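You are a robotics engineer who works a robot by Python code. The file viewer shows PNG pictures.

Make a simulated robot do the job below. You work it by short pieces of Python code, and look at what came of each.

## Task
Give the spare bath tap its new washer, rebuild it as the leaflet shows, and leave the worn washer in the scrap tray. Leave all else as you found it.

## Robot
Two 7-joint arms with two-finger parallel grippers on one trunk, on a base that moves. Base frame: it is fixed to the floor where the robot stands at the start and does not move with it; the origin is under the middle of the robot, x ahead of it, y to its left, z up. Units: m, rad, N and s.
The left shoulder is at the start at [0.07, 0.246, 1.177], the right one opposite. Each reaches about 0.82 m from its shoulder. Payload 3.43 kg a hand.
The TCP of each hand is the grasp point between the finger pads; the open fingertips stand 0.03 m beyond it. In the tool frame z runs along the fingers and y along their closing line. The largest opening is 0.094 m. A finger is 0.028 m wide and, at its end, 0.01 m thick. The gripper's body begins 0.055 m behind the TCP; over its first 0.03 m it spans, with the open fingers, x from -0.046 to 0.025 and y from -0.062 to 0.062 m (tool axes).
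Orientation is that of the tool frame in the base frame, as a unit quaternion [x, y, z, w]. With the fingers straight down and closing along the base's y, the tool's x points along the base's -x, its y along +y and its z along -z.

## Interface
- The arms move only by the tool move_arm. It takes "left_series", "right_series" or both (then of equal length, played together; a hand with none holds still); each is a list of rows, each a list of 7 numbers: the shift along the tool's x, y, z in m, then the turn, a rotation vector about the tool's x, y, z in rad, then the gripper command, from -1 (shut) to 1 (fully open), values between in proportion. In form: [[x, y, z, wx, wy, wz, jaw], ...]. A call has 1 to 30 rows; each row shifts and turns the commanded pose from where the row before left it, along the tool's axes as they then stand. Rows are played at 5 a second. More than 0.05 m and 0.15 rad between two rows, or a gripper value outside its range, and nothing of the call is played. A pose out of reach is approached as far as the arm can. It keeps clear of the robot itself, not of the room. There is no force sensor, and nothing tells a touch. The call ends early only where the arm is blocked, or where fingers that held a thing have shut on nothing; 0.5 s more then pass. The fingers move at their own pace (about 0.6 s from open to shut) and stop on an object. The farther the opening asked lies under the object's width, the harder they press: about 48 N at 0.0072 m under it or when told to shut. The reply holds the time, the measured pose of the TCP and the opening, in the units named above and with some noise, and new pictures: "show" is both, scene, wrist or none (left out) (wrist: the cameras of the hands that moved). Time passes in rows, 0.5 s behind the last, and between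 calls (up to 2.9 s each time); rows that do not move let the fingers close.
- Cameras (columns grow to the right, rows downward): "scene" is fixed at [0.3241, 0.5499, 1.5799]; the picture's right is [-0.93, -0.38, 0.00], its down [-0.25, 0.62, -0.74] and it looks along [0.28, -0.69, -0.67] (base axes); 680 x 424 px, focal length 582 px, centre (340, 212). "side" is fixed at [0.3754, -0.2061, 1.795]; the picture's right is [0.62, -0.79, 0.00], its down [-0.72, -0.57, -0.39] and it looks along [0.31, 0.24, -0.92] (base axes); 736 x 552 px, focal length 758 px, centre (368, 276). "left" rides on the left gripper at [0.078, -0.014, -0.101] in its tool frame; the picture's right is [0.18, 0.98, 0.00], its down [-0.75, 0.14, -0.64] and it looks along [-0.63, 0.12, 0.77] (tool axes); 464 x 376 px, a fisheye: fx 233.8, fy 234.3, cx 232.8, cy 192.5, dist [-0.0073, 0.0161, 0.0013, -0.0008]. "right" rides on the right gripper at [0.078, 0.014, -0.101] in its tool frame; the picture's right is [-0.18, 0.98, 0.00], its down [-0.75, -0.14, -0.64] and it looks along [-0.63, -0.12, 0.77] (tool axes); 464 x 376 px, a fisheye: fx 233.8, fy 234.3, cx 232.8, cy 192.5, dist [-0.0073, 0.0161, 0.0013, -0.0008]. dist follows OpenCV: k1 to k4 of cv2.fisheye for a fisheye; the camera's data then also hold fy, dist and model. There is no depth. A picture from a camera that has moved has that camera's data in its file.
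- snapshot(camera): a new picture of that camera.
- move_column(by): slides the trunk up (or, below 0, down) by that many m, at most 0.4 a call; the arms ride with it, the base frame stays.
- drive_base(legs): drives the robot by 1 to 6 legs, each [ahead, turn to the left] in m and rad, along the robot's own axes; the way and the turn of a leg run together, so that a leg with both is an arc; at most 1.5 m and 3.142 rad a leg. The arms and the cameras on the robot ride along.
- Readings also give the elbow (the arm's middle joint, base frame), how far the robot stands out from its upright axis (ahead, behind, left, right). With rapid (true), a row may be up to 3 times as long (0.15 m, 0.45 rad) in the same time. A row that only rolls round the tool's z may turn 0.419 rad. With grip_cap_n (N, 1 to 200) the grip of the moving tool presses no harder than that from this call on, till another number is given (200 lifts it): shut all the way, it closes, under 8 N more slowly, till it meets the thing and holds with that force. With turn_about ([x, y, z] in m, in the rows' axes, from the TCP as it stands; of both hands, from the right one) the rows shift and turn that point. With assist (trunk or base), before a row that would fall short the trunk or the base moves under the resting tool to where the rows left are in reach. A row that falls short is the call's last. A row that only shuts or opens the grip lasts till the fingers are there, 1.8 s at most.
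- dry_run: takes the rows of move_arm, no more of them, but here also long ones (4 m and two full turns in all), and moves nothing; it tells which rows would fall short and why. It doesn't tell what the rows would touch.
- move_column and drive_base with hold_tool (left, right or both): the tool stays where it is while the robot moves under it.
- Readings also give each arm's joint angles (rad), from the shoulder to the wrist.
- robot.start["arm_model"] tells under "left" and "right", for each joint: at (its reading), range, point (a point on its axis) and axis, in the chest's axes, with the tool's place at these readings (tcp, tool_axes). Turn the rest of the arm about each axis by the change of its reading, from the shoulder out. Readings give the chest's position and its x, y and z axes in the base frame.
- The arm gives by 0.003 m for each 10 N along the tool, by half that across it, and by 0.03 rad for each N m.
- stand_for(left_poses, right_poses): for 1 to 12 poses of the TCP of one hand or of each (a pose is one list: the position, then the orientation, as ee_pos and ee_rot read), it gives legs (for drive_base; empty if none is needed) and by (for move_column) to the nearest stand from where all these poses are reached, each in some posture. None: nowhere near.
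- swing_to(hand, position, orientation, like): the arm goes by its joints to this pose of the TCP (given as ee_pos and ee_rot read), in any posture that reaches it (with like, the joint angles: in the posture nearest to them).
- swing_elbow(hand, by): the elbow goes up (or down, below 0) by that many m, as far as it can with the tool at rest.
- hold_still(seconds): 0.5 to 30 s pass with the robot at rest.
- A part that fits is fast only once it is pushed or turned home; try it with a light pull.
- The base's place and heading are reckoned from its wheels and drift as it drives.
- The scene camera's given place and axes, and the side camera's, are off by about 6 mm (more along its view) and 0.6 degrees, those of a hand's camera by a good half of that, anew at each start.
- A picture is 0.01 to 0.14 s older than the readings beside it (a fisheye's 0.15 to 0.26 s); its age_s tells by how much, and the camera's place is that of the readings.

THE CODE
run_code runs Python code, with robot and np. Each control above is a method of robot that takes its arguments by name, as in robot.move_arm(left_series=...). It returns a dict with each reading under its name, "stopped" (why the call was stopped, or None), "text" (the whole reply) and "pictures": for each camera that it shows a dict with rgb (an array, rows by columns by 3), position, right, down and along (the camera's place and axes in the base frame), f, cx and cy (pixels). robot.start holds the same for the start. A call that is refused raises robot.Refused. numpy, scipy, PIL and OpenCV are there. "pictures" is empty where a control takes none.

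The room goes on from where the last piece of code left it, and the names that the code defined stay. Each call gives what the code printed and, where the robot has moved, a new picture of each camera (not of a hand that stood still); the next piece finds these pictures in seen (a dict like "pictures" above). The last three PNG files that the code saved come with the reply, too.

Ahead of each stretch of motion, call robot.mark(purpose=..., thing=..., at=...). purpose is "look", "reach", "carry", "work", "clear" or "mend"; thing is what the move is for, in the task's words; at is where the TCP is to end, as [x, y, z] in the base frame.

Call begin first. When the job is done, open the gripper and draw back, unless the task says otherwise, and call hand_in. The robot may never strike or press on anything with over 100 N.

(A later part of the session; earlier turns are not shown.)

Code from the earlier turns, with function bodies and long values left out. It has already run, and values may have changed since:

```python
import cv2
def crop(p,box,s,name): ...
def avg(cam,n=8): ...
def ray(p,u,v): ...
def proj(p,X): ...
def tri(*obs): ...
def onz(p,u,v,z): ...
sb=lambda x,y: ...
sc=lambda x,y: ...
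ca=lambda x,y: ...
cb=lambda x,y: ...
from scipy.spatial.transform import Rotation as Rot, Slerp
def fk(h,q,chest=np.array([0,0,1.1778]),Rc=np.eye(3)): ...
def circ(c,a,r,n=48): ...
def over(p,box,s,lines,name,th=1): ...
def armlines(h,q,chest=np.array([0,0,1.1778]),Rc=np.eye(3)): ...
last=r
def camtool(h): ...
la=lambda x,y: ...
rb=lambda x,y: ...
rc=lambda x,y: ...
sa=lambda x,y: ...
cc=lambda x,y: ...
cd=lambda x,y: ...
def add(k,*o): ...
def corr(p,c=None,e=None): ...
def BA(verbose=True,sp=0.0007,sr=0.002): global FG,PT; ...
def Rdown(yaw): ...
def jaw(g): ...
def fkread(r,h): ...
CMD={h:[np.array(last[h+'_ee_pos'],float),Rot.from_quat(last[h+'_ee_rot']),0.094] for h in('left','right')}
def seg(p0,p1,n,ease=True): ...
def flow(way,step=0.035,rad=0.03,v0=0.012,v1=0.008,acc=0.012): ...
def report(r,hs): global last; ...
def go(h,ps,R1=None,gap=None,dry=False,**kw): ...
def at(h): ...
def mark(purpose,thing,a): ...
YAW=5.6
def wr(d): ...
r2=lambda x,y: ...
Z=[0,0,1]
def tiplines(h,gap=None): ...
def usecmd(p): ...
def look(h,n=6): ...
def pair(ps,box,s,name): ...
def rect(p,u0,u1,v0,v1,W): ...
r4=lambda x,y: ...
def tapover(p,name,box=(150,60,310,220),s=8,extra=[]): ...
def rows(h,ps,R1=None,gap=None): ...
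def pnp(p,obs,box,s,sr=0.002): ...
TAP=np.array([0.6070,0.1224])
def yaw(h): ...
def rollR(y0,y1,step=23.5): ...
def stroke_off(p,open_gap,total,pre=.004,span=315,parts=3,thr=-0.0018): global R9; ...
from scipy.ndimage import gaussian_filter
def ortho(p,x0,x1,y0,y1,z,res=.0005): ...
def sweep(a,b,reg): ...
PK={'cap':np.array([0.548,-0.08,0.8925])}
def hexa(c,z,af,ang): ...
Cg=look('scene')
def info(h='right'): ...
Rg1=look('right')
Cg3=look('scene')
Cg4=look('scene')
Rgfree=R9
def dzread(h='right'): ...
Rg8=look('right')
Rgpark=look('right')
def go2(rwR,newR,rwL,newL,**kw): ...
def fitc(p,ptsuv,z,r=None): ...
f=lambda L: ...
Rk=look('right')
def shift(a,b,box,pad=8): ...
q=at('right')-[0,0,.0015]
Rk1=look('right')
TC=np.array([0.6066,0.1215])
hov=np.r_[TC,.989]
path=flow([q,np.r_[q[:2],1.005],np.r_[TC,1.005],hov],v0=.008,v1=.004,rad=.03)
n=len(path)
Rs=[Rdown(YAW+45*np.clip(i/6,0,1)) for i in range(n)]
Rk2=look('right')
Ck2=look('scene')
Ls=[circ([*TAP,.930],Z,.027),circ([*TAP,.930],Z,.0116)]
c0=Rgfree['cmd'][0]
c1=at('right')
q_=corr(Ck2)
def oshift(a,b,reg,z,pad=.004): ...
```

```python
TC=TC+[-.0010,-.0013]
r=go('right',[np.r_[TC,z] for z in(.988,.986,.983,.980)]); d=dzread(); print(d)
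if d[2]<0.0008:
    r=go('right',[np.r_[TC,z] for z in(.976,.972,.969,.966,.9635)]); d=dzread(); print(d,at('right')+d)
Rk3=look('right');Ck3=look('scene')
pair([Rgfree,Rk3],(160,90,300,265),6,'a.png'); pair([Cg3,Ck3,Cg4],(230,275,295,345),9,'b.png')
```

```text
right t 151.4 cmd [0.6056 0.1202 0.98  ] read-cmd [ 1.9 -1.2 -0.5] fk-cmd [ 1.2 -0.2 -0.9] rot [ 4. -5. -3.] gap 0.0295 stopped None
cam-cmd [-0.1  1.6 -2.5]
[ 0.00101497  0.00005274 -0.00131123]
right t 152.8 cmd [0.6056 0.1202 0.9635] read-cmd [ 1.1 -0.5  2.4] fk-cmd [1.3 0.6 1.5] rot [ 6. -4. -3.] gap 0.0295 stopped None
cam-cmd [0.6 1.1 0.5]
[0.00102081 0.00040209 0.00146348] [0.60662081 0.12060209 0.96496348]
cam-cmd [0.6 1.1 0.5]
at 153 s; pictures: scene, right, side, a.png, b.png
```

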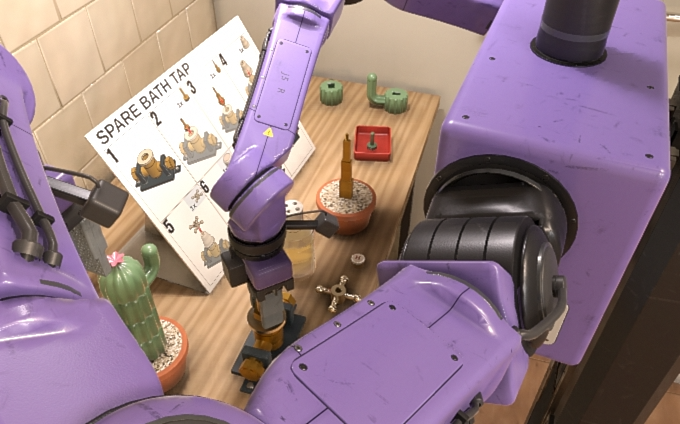

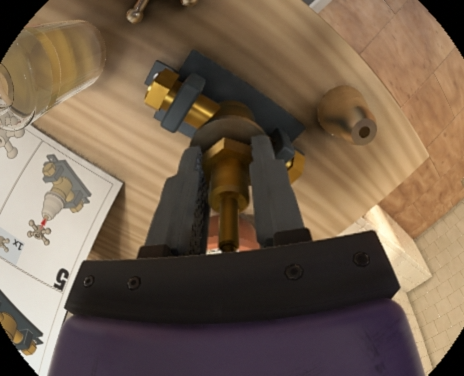

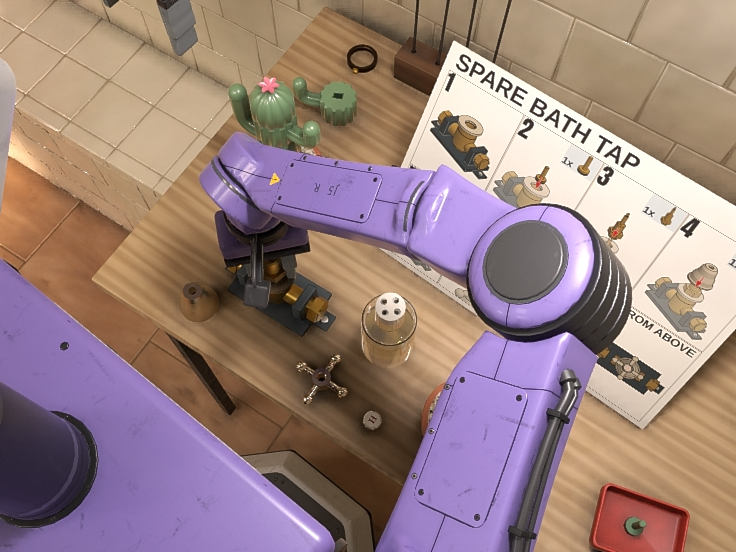

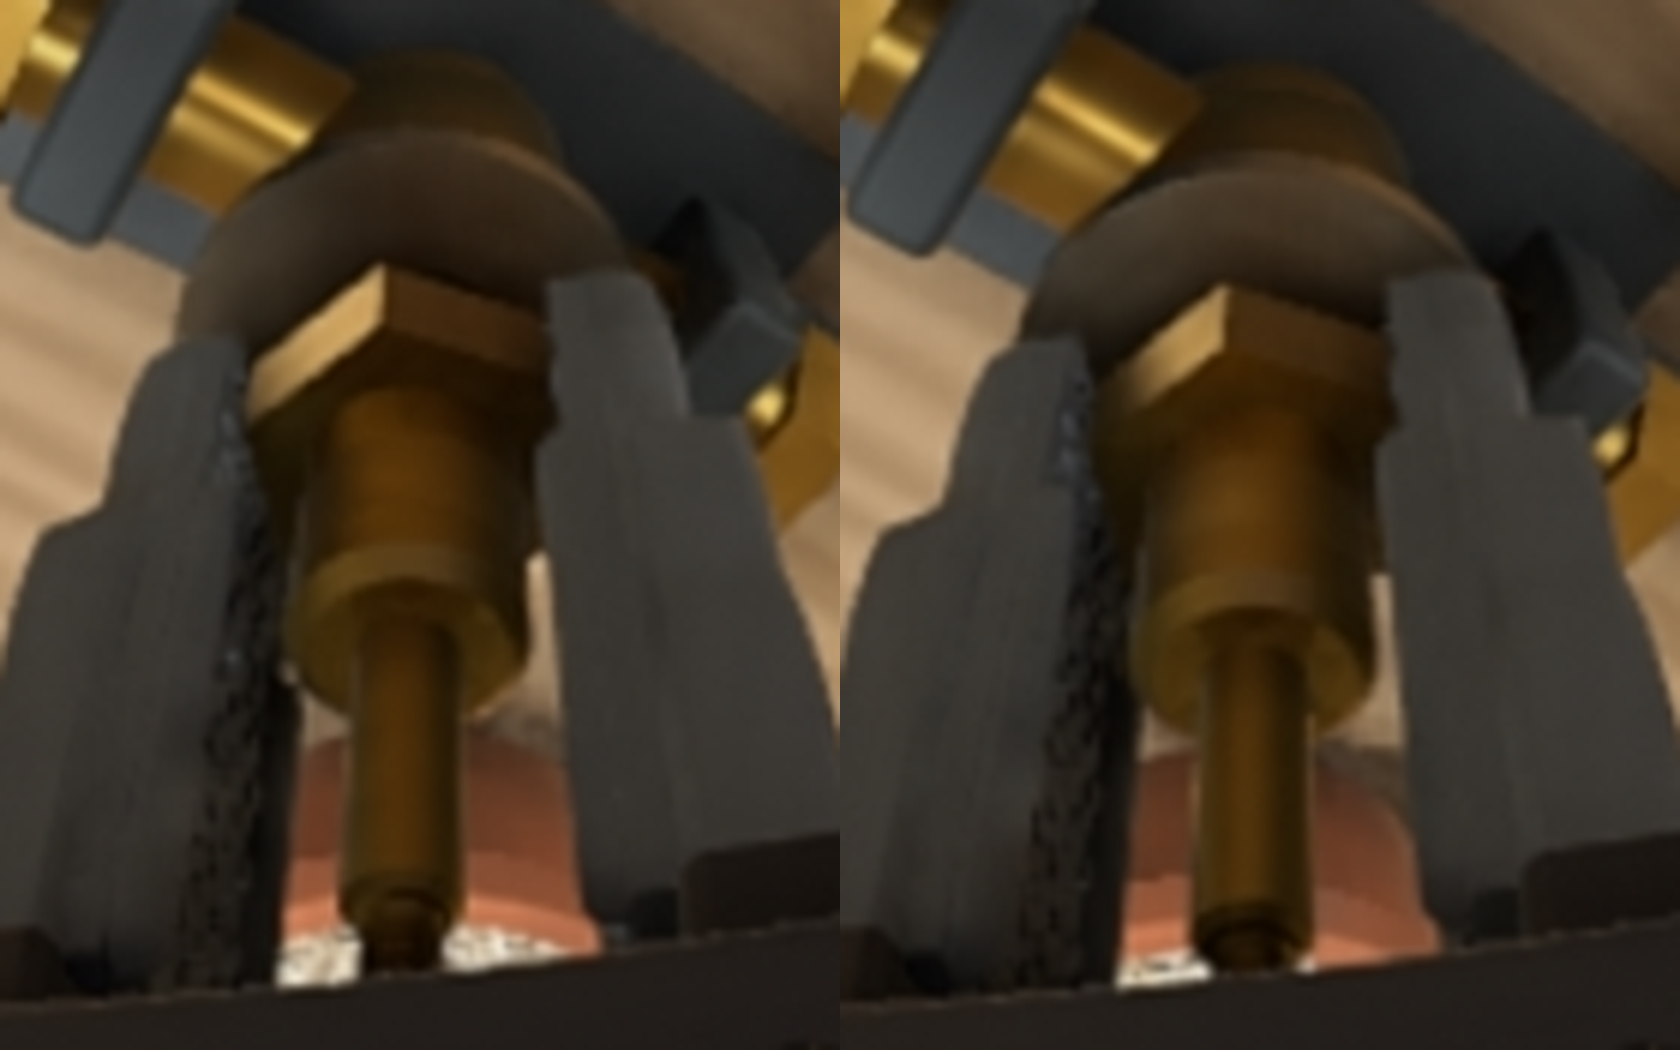

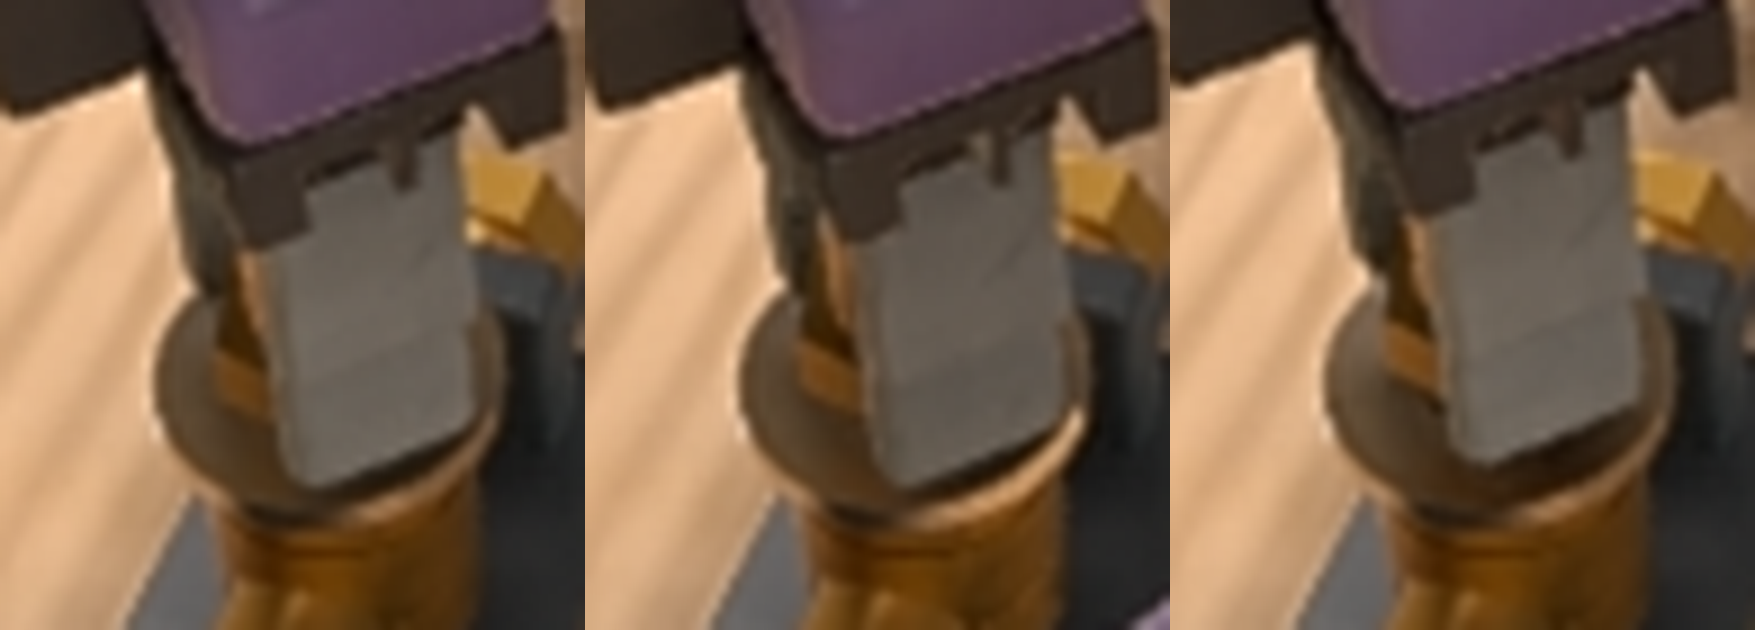

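```python
def lag(h='right'): return (Rot.from_quat(last[h+'_ee_rot'])*CMD[h][1].inv()).as_rotvec()[2]
def turn(p,y1,step=23.5,close=False):
    y0=yaw('right'); Rs=rollR(y0,y1,step); ps=[p]*len(Rs)
    if np.linalg.norm(p-at('right'))>1e-9: Rs=[Rdown(y0)]+Rs; ps=[p]+ps
    if close: Rs=[Rdown(y0)]+Rs; ps=[at('right')]+ps
    return go('right',ps,Rs,[0]*len(Rs))
def rewind(p,g,y0,y1):
    Rs=[Rdown(y0)]*2+rollR(y0,y1); return go('right',[p]*len(Rs),Rs,[0]+[g]*(len(Rs)-1))
TC=np.array([0.6058,0.1208]); yA=YAW+45
mark('work','headgear of the spare bath tap',np.r_[TC,.963])
r=turn(np.r_[TC,.9625],yA-300); d=dzread(); print('z',(at('right')+d).round(4),'lag',lag()); info()
Rs1=look('right')
r=rewind(np.r_[TC,.9655],.047,yA-300,yA); info()
Rs2=look('right'); Cs2=look('scene')
pair([Rk3,Rs1,Rs2],(170,100,290,265),5,'a.png'); pair([Ck3,Cs2],(230,275,295,345),9,'b.png')
```

```text
right t 156.1 cmd [0.6058 0.1208 0.9625] read-cmd [ 2.  -1.9  0.5] fk-cmd [2.4 0.1 1.2] rot [-5. -4. -2.] gap 0.0295 stopped None
cam-cmd [1.3 0.7 2.4]
z [0.6077 0.1204 0.9639] lag -0.002488539674681273
[0.6262, -0.1941, 1.2724] [1.689, -0.084, 1.227, 1.674, 1.241, 1.44, 2.522] ["right joints allow a turn about the tool's z of: [0.524, -5.585]"] [0.2705, 0.0006, 1.2459]
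cam-cmd [1.3 0.7 2.4]
right t 159.9 cmd [0.6058 0.1208 0.9655] read-cmd [ 0.8 -0.2 -1.3] fk-cmd [-0.   0.6 -0.3] rot [6. 1. 6.] gap 0.0475 stopped None
[0.6142, -0.177, 1.3136] [1.857, -0.15, 1.103, 1.681, 1.496, 1.227, -2.676] ["right joints allow a turn about the tool's z of: [5.76, -0.349]"] [0.269, 0.0012, 1.2481]
cam-cmd [ 1.4 -0.1 -2.2]
at 160 s; pictures: scene, right, side, a.png, b.png
```

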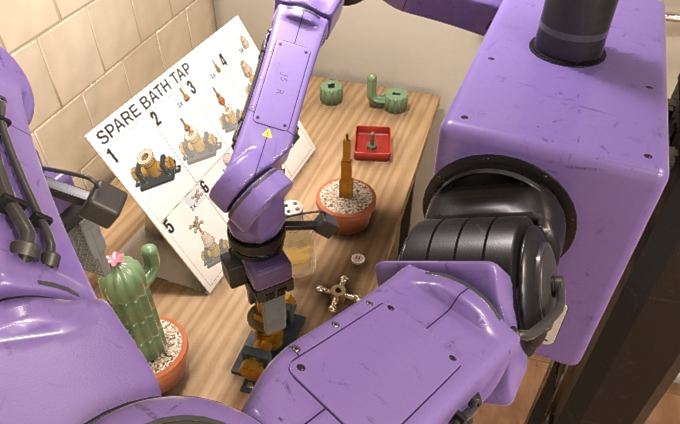

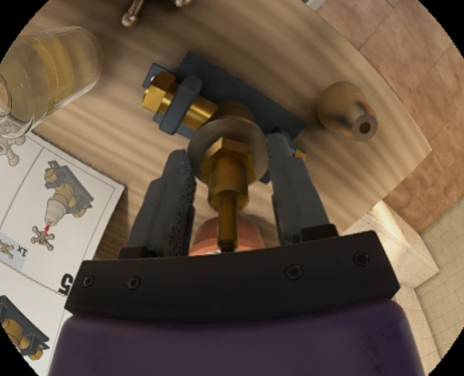

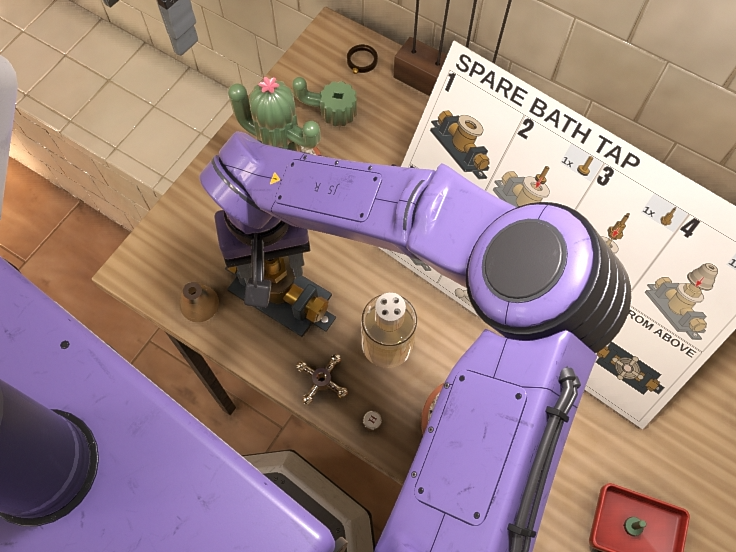

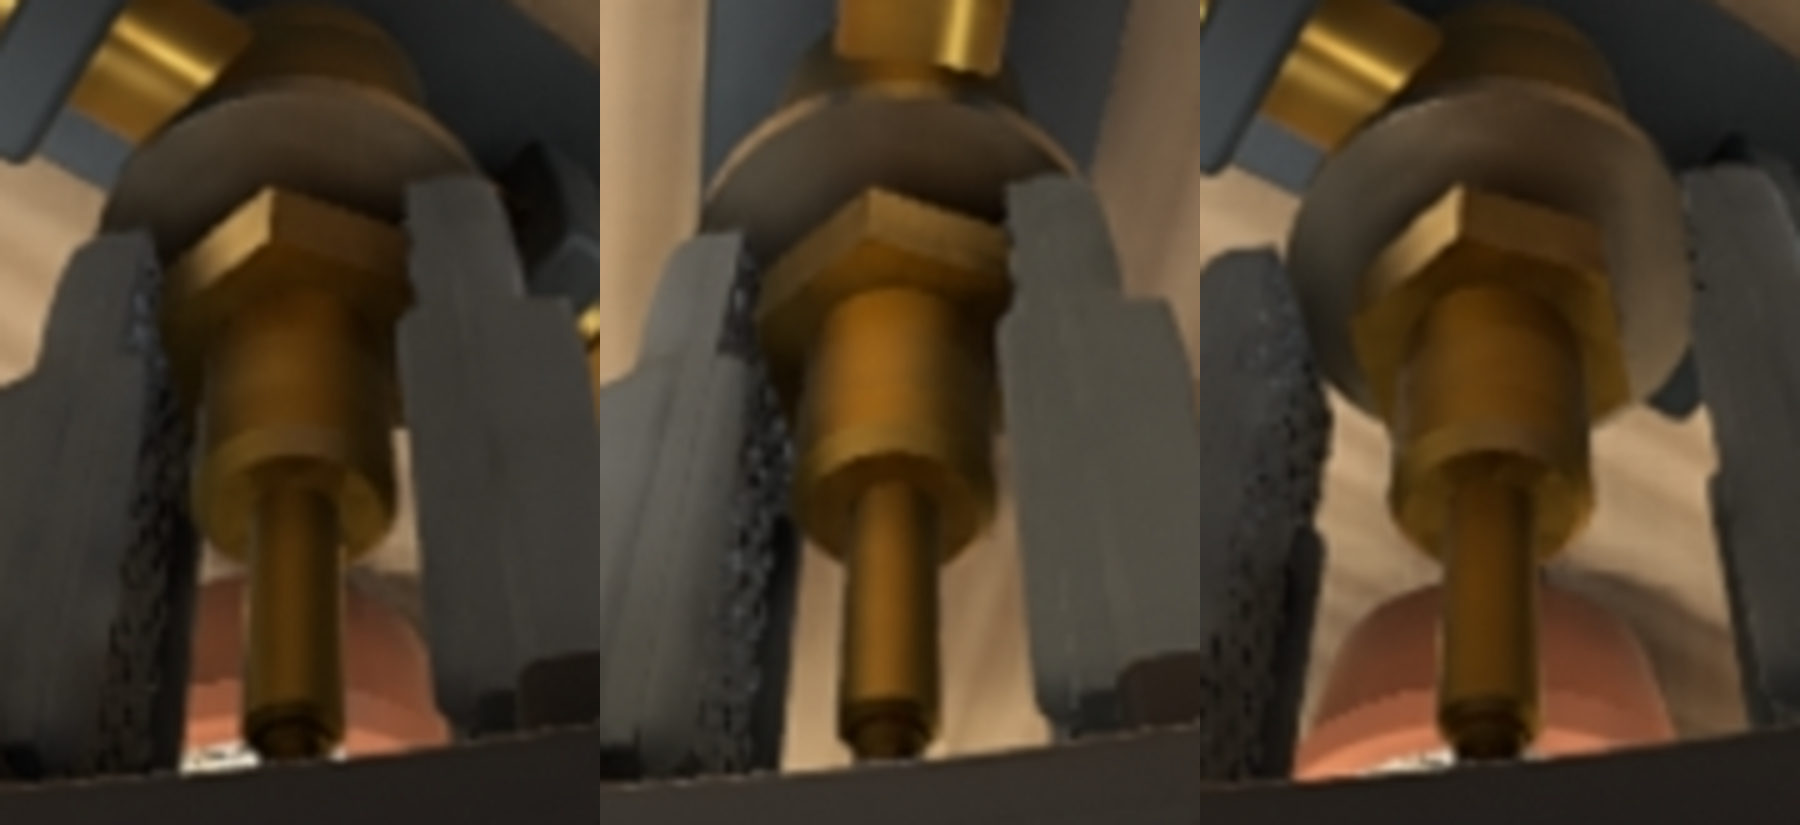

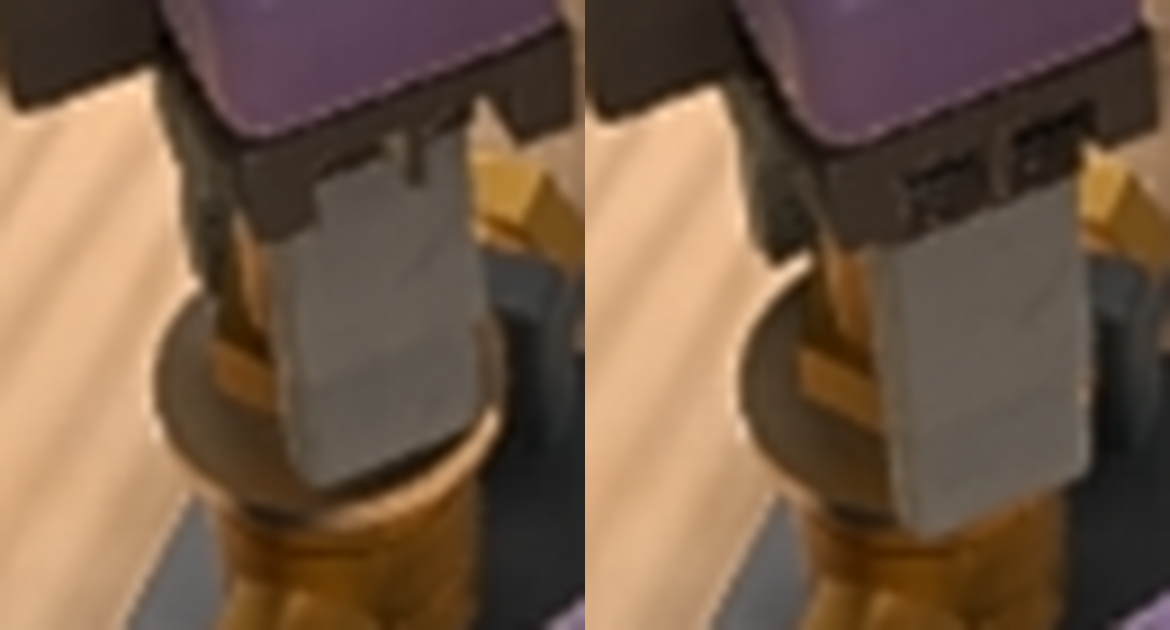

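```python
pd=np.r_[TC,.9632]; pu=np.r_[TC,.9655]
r=turn(pd,yA-300,close=True); print('z',(at('right')+dzread()).round(4),'lag',lag()); info()
if abs(lag())<.02 and r['right_finger_gap']<.0302 and r['right_elbow'][2]>1.2:
    r=rewind(pu,.047,yA-300,yA); Rs3=look('right')
    r=turn(pd,yA-270,close=True); print('z',(at('right')+dzread()).round(4),'lag',lag()); info()
Rs4=look('right')
pair([Rs2,Rs3,Rs4,Rg1],(180,100,280,265),4.5,'a.png')
```

```text
right t 164.2 cmd [0.6058 0.1208 0.9632] read-cmd [ 2.1 -0.4 -0.1] fk-cmd [ 1.8 -0.8 -0.7] rot [ 0.  0. -1.] gap 0.0291 stopped None
cam-cmd [ 1.4 -0.2 -0.1]
z [0.6076 0.1203 0.9629] lag -0.0013482767175474542
[0.625, -0.1922, 1.2692] [1.686, -0.08, 1.227, 1.677, 1.241, 1.435, 2.525] ["right joints allow a turn about the tool's z of: [0.524, -5.585]"] [0.2704, 0.0002, 1.2456]
right t 167.9 cmd [0.6058 0.1208 0.9655] read-cmd [ 1.7  0.7 -0.3] fk-cmd [0.7 0.3 0.8] rot [ 8.  2. -3.] gap 0.0475 stopped None
cam-cmd [ 1.6 -0.1  0.3]
right t 172.0 cmd [0.6058 0.1208 0.9632] read-cmd [ 3.1 -0.3  0.6] fk-cmd [ 3.1 -0.3  0.6] rot [-2. -6.  4.] gap 0.0295 stopped None
cam-cmd [3.1 1.1 0.9]
z [0.6089 0.121  0.9639] lag 0.004303076625540451
[0.6208, -0.1906, 1.2785] [1.714, -0.093, 1.204, 1.672, 1.279, 1.403, 2.005] ["right joints allow a turn about the tool's z of: [1.047, -5.061]"] [0.2699, 0.0006, 1.2474]
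cam-cmd [3.1 1.1 0.9]
at 172 s; pictures: scene, right, side, a.png
```

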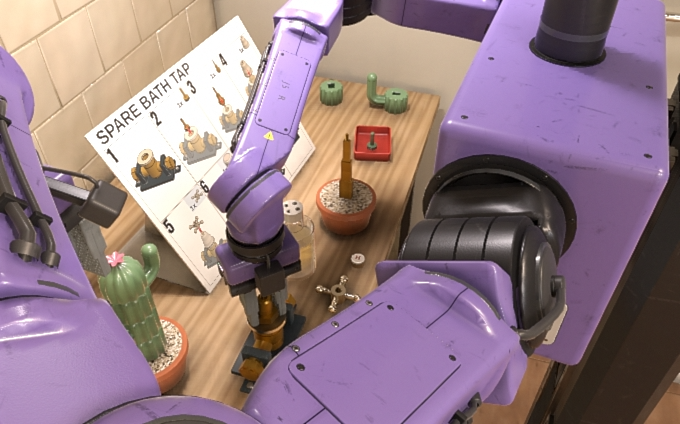

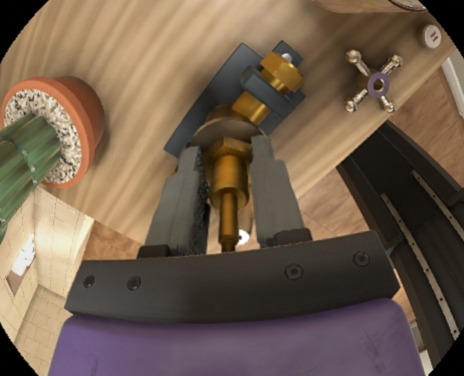

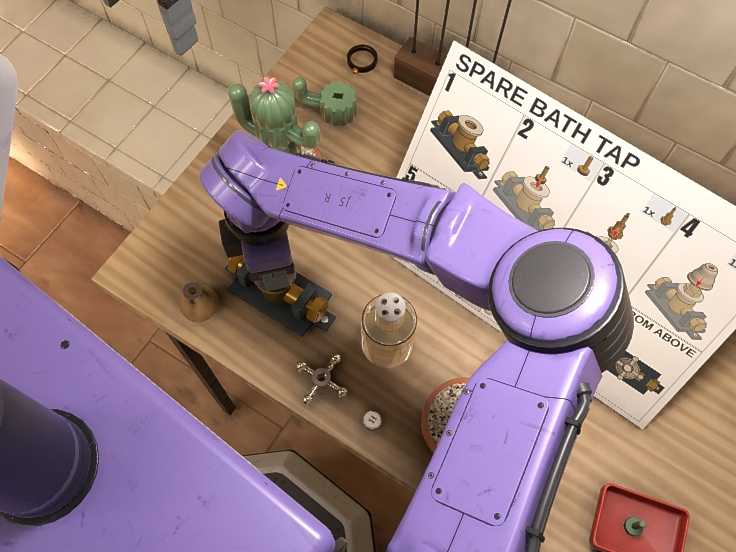

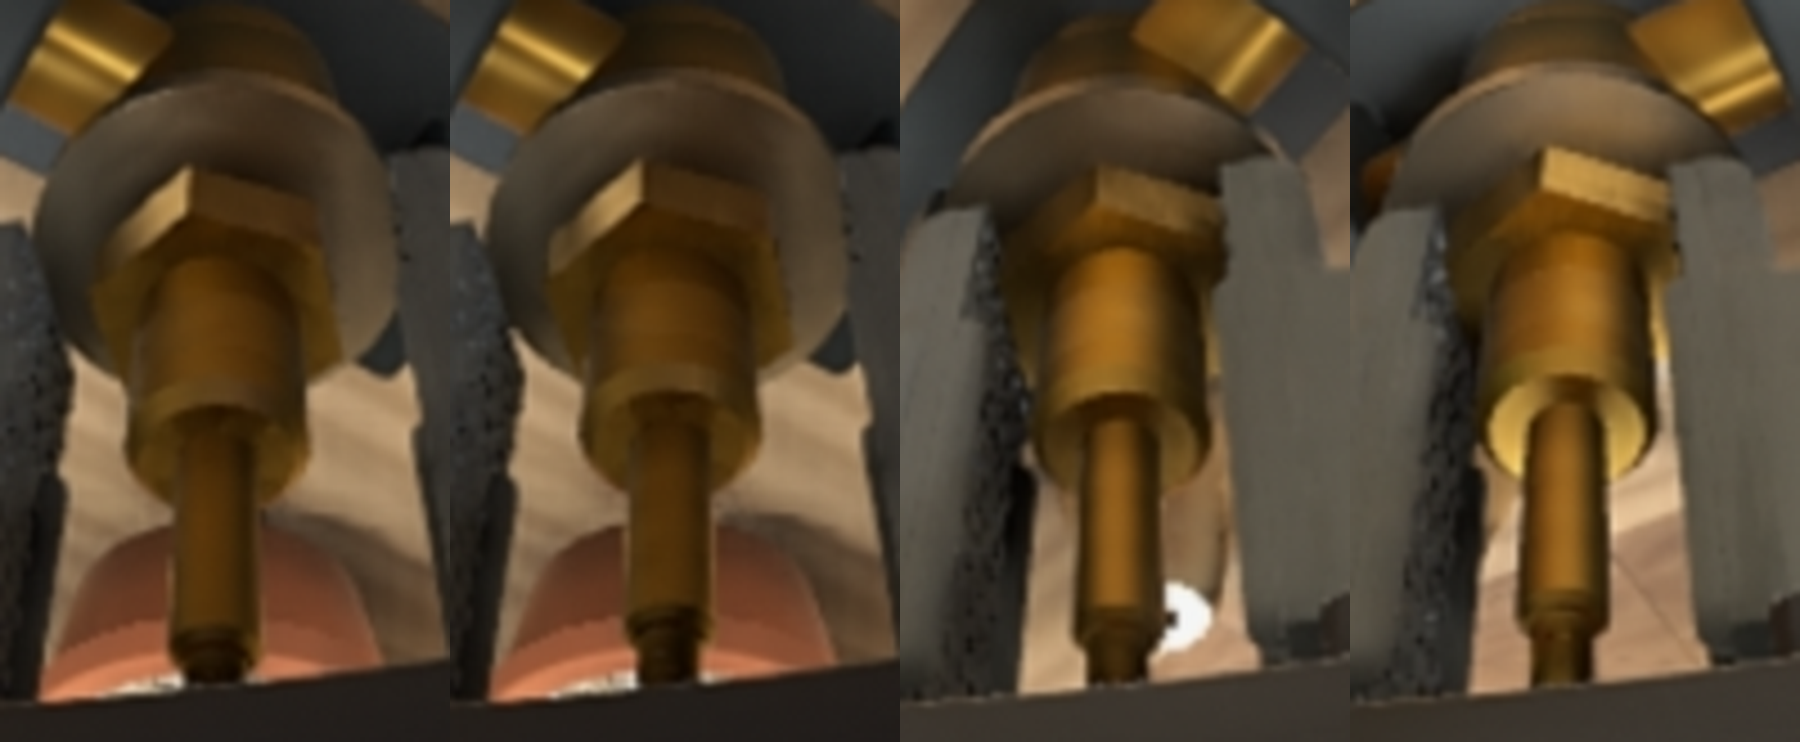

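```python
r=rewind(pu,.047,yA-270,yA-30)
y=yA-30; tot=870
r=go('right',[pu],gap=[0],grip_cap_n=32)
pd=np.r_[TC,.9642]
for k in range(11):
    Rs=[Rdown(y-a) for a in((8,16,24) if k==0 else (12,24))]; y-=24; tot+=24
    r=go('right',[pd]*len(Rs),Rs); print(tot,'lag',round(lag(),3))
    if lag()>.018 or r['right_finger_gap']>.0305 or r['stopped']: break
info(); Rs5=look('right'); Cs5=look('scene')
pair([Rs4,Rs5,Rg1],(170,100,290,265),5,'a.png'); pair([Cg,Cs5],(230,275,295,345),9,'b.png')
```

```text
right t 175.3 cmd [0.6058 0.1208 0.9655] read-cmd [ 0.4  1.1 -0.7] fk-cmd [-0.7  2.3 -1.1] rot [ 3. -4.  5.] gap 0.0474 stopped None
right t 176.6 cmd [0.6058 0.1208 0.9655] read-cmd [-0.1 -0.3  0.1] fk-cmd [ 2.1  0.1 -1. ] rot [0. 0. 4.] gap 0.0293 stopped None
right t 177.7 cmd [0.6058 0.1208 0.9642] read-cmd [-0.2  0.2  1.3] fk-cmd [0.  0.6 0.9] rot [ 2. -2. -1.] gap 0.0293 stopped None
894 lag -0.001
right t 178.7 cmd [0.6058 0.1208 0.9642] read-cmd [0.7 1.1 0.5] fk-cmd [1.3 1.6 0.4] rot [-2. -1.  4.] gap 0.0293 stopped None
918 lag 0.004
right t 179.6 cmd [0.6058 0.1208 0.9642] read-cmd [1.  1.5 0.3] fk-cmd [1.6 2.3 0.3] rot [-1. -2.  1.] gap 0.0293 stopped None
942 lag 0.001
right t 180.5 cmd [0.6058 0.1208 0.9642] read-cmd [ 0.7  2.8 -0.7] fk-cmd [ 1.5  1.3 -0.4] rot [-1. -2.  5.] gap 0.0293 stopped None
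966 lag 0.005
right t 181.4 cmd [0.6058 0.1208 0.9642] read-cmd [ 1.2  2.8 -0.8] fk-cmd [1.7 2.3 0.1] rot [-2. -1.  1.] gap 0.0293 stopped None
990 lag 0.001
right t 182.5 cmd [0.6058 0.1208 0.9642] read-cmd [ 1.8  1.2 -0.6] fk-cmd [ 2.   2.  -0.1] rot [-1. -3.  2.] gap 0.0293 stopped None
1014 lag 0.002
right t 183.4 cmd [0.6058 0.1208 0.9642] read-cmd [ 2.2  0.8 -0.7] fk-cmd [3.  2.  0.4] rot [-1.  2.  2.] gap 0.0293 stopped None
1038 lag 0.002
right t 184.3 cmd [0.6058 0.1208 0.9642] read-cmd [ 2.1 -0.2 -0.5] fk-cmd [ 3.3  2.  -0.6] rot [0. 0. 4.] gap 0.0293 stopped None
1062 lag 0.004
right t 185.2 cmd [0.6058 0.1208 0.9642] read-cmd [ 1.7  0.6 -0.1] fk-cmd [ 2.3  1.1 -0.8] rot [ 3. -6. 20.] gap 0.0301 stopped None
1086 lag 0.02
[0.6189, -0.1891, 1.2834] [1.737, -0.099, 1.187, 1.679, 1.311, 1.367, 1.587] ["right joints allow a turn about the tool's z of: [1.396, -4.538]"] [0.2705, 0.0016, 1.2474]
cam-cmd [ 1.7  2.3 -0.5]
at 185 s; pictures: scene, right, side, a.png, b.png
```

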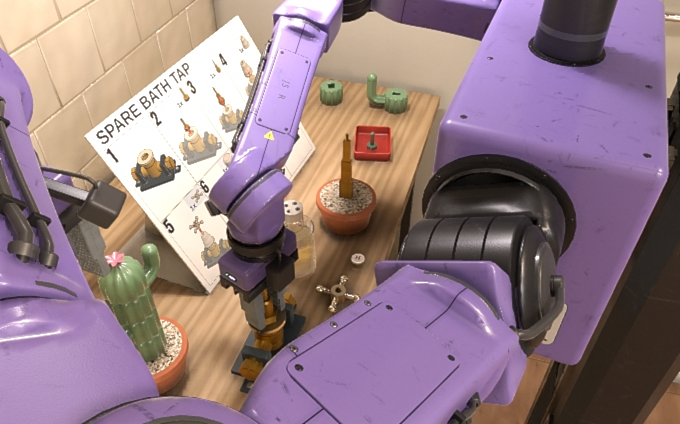

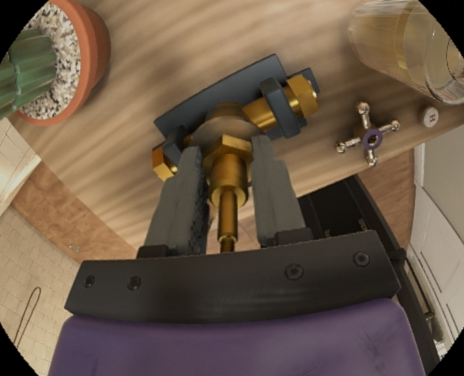

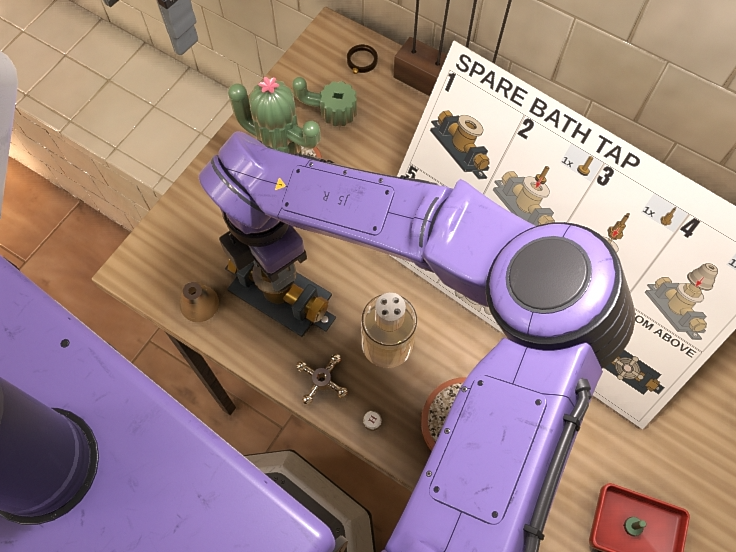

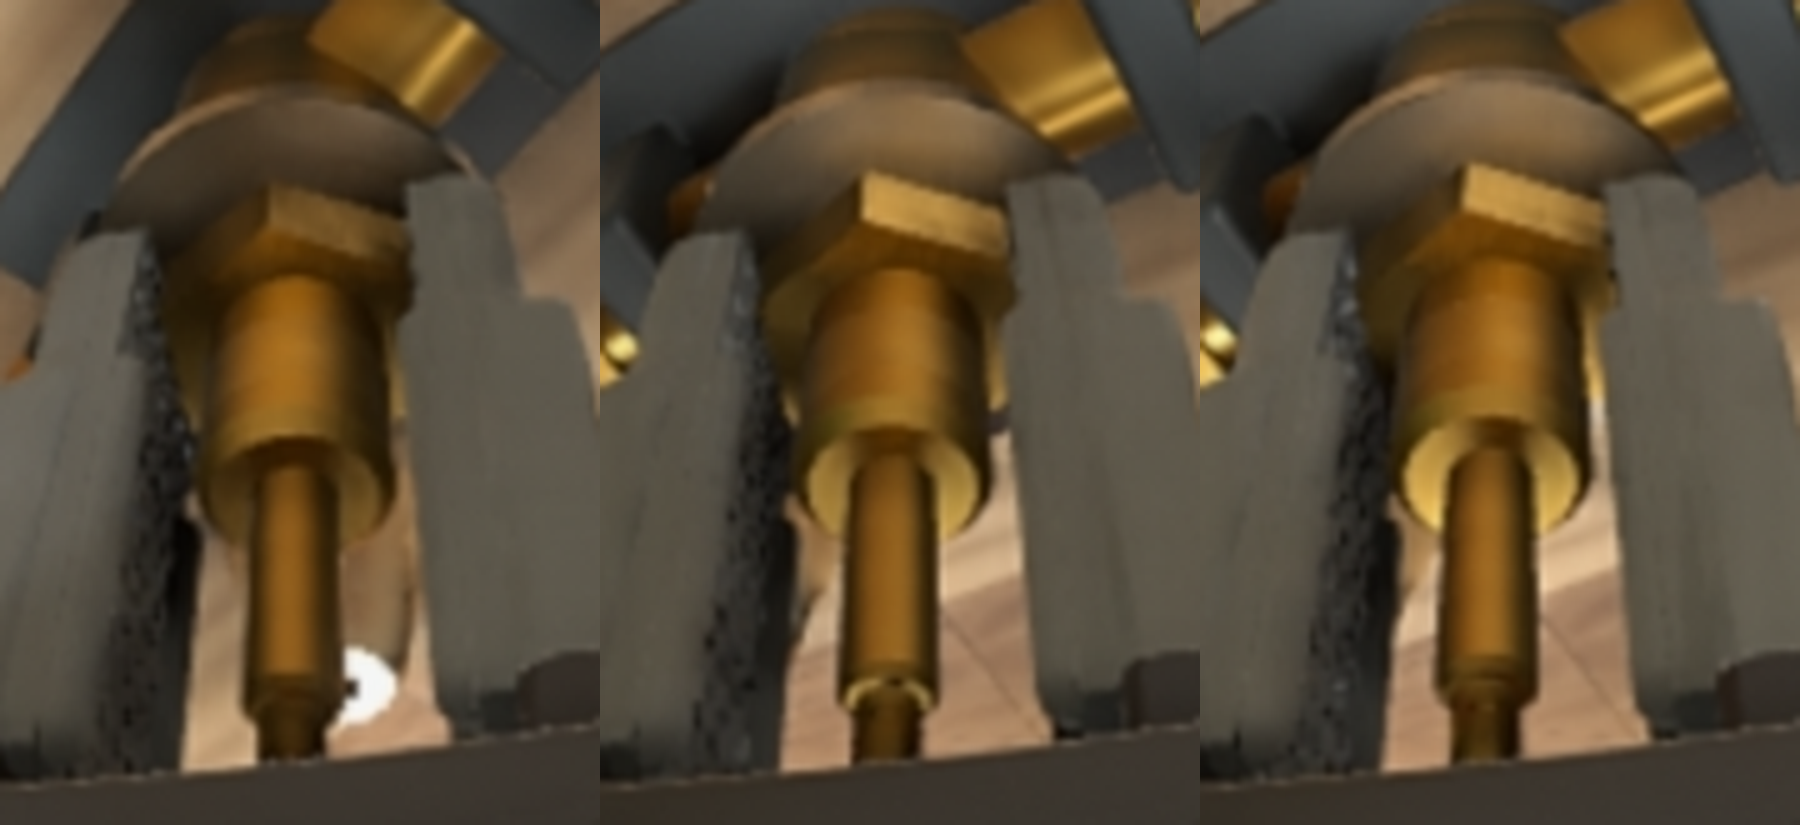

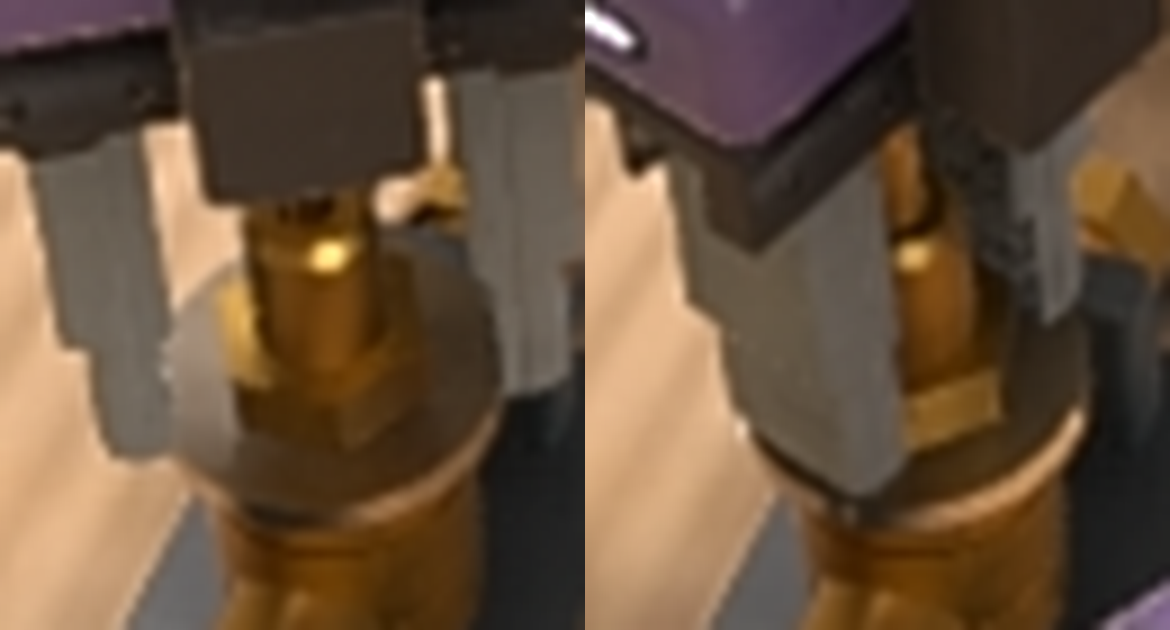

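```python
import inspect
print(CMD, y, PK)
info('right')
```

```text
{'left': [array([0.69 , 0.335, 1.185]), Rotation.from_matrix(array([[-1.,  0.,  0.],
                            [ 0.,  1.,  0.],
                            [-0.,  0., -1.]])), np.float64(0.094)], 'right': [array([0.6058, 0.1208, 0.9642]), Rotation.from_matrix(array([[ 0.9640954 , -0.26555612,  0.        ],
                            [-0.26555612, -0.9640954 , -0.        ],
                            [ 0.        ,  0.        , -1.        ]])), 0]} -195.4 {'cap': array([ 0.548 , -0.08  ,  0.8915]), 'handle': array([0.545 , 0.002 , 0.8921]), 'cover': array([0.528, 0.195, 0.895]), 'head': array([0.541 , 0.098 , 0.8997])}
[0.6189, -0.1891, 1.2834] [1.737, -0.099, 1.187, 1.679, 1.311, 1.367, 1.587] ["right joints allow a turn about the tool's z of: [1.396, -4.538]"] [0.2705, 0.0016, 1.2474]
at 185 s; pictures: none, as the robot has not moved
```

```python
Ra_=look('right'); print(lag(), last['right_gripper'] if 'right_gripper' in last else [k for k in last.keys()])
p=at('right').copy()
mark('work','headgear of the spare bath tap',p)
y2=y-6
r=go('right',[p,p],[Rdown(y-3),Rdown(y2)],[0,0]); y=y2
print(lag(), dzread('right'))
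Rb_=look('right')
pair([Ra_,Rb_],(150,80,320,260),4,'a.png')
```

```text
cam-cmd [ 1.7  2.3 -0.5]
0.020070628691280894 ['stopped', 'text', 'time', 'left_ee_pos', 'left_ee_rot', 'left_finger_gap', 'left_joint angles', 'left_elbow', 'right_ee_pos', 'right_ee_rot', 'right_finger_gap', 'right_joint angles', 'right_elbow', "right joints allow a turn about the tool's z of", 'trunk travel left (down, up)', 'robot x, y, heading', 'stands out', 'chest position', 'chest axes', 'pictures']
right t 186.2 cmd [0.6058 0.1208 0.9642] read-cmd [ 1.9  1.  -1. ] fk-cmd [2.1 1.4 0.3] rot [ 2. -0. 24.] gap 0.0314 stopped None
cam-cmd [ 1.6  2.1 -1.3]
0.023808570342127907 [ 0.00187177  0.00150467 -0.00066421]
cam-cmd [ 1.6  2.1 -1.3]
at 186 s; pictures: scene, right, side, a.png
```

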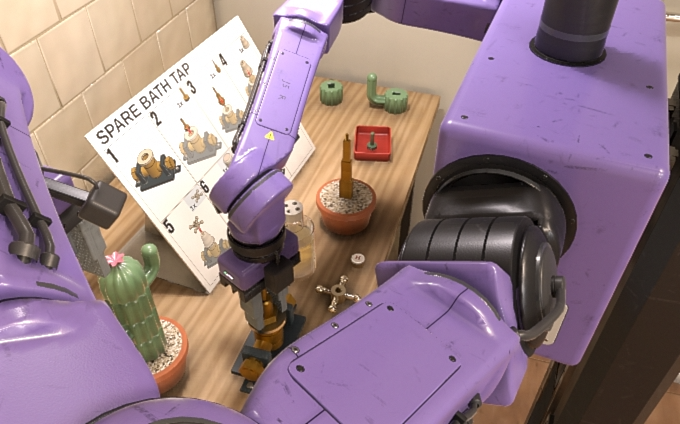

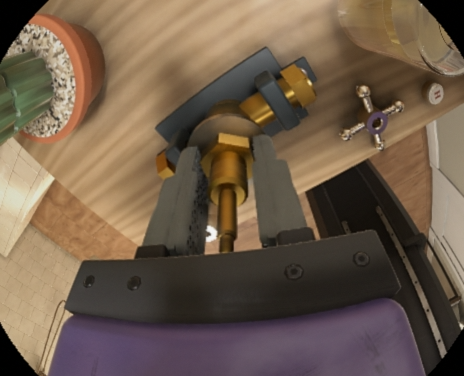

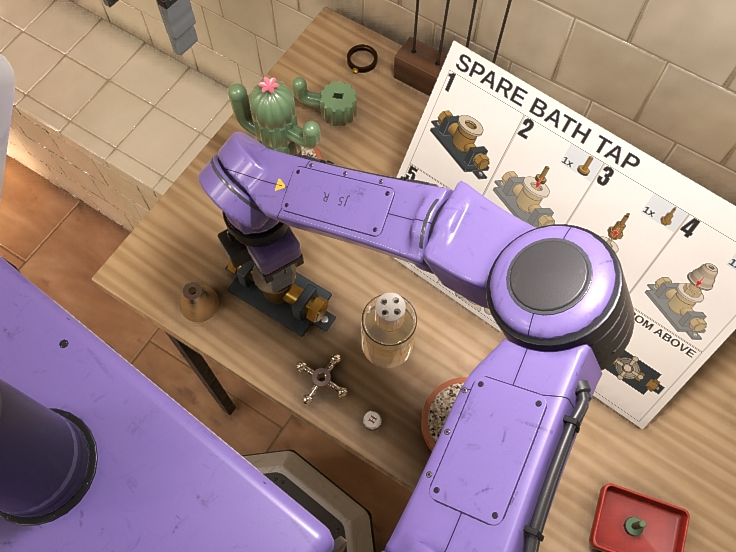

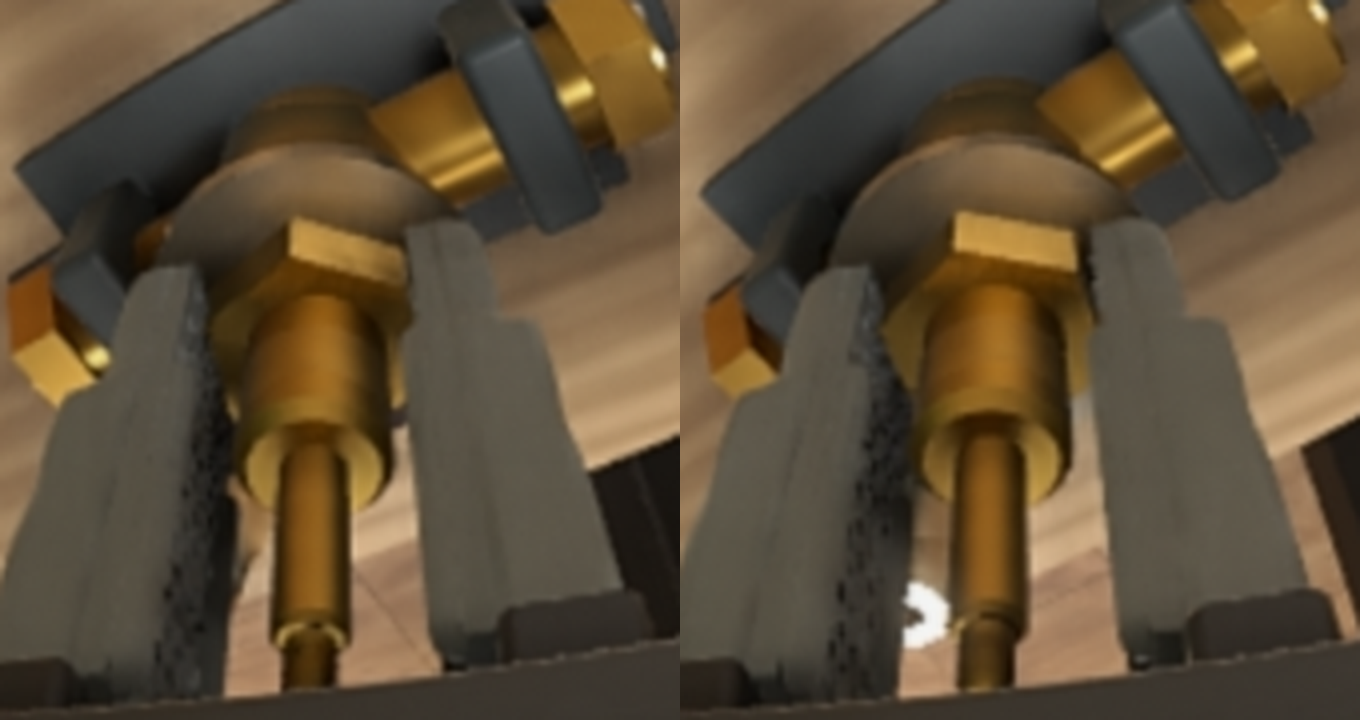

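```python
p=at('right').copy(); q=p+[0,0,.004]
mark('work','headgear of the spare bath tap',q)
r=go('right',[p+[0,0,.002],q],Rdown(y),[0,0])
print(lag(), dzread('right'))
Rc_=look('right')
pair([Rb_,Rc_],(150,80,320,260),4,'a.png')
```

```text
right t 186.8 cmd [0.6058 0.1208 0.9682] read-cmd [ 1.9  1.  -5. ] fk-cmd [ 1.6  0.9 -5.5] rot [ 2. -0. 22.] gap 0.0314 stopped None
cam-cmd [ 1.5  2.  -5.2]
0.021839900489443727 [ 0.0016577   0.00130885 -0.00523818]
cam-cmd [ 1.5  2.  -5.2]
at 187 s; pictures: scene, side, a.png
```

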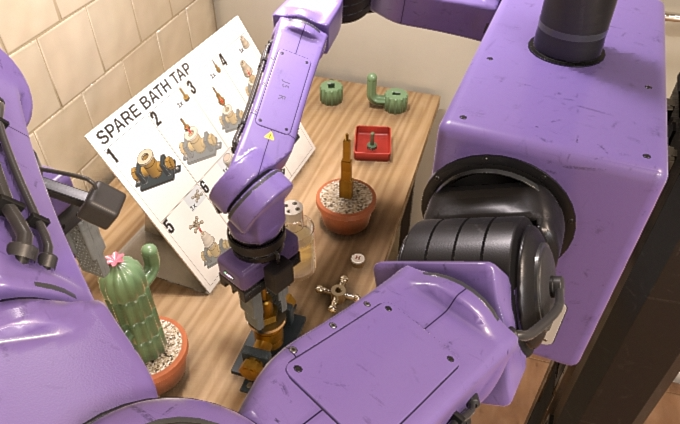

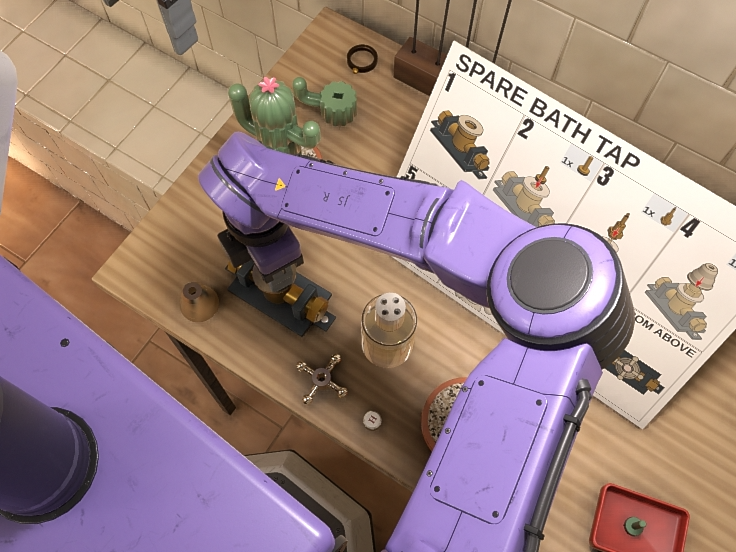

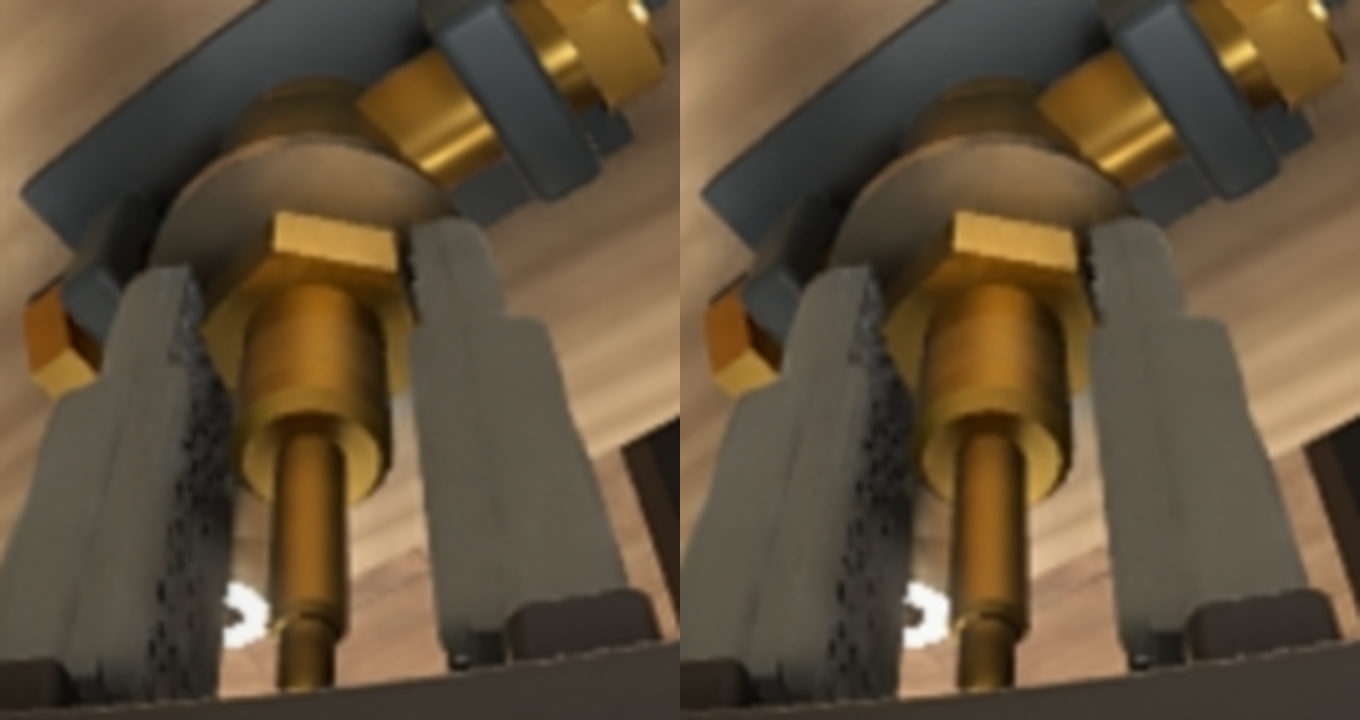

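```python
p=at('right').copy(); pc=PK['cover']
hov=np.array([pc[0],pc[1],0.965])
way=[p,[p[0],p[1],1.055],[pc[0],pc[1],1.055],hov]
for st in np.arange(0.02,0.008,-0.0002):
    ps=flow(way,step=st,rad=0.03,v0=0.010,v1=0.010)
    if len(ps)>=20: break
ys=y+8.3*np.arange(1,len(ps)+1)
print(len(ps),ys[-1])
gs=list(np.interp(np.arange(len(ps)),[0,5,12],[0.05,0.05,0.066]))
go('right',[p]+ps,[Rdown(y)]+[Rdown(a) for a in ys],[0.05]+gs,dry=True)
for a,b in zip(ps,ys): print(a.round(3),round(b))
```

```text
20 -35.400000000000006
21 every row is in reach
[0.606 0.121 0.981] -193
[0.606 0.121 0.994] -185
[0.606 0.121 1.007] -176
[0.606 0.121 1.02 ] -168
[0.605 0.121 1.033] -160
[0.602 0.125 1.045] -152
[0.594 0.132 1.053] -143
[0.585 0.141 1.055] -135
[0.575 0.15  1.055] -127
[0.566 0.159 1.055] -118
[0.556 0.168 1.055] -110
[0.547 0.177 1.055] -102
[0.538 0.186 1.051] -94
[0.531 0.192 1.043] -85
[0.528 0.195 1.03 ] -77
[0.528 0.195 1.017] -69
[0.528 0.195 1.004] -60
[0.528 0.195 0.991] -52
[0.528 0.195 0.977] -44
[0.528 0.195 0.965] -35
at 187 s; pictures: scene, side
```

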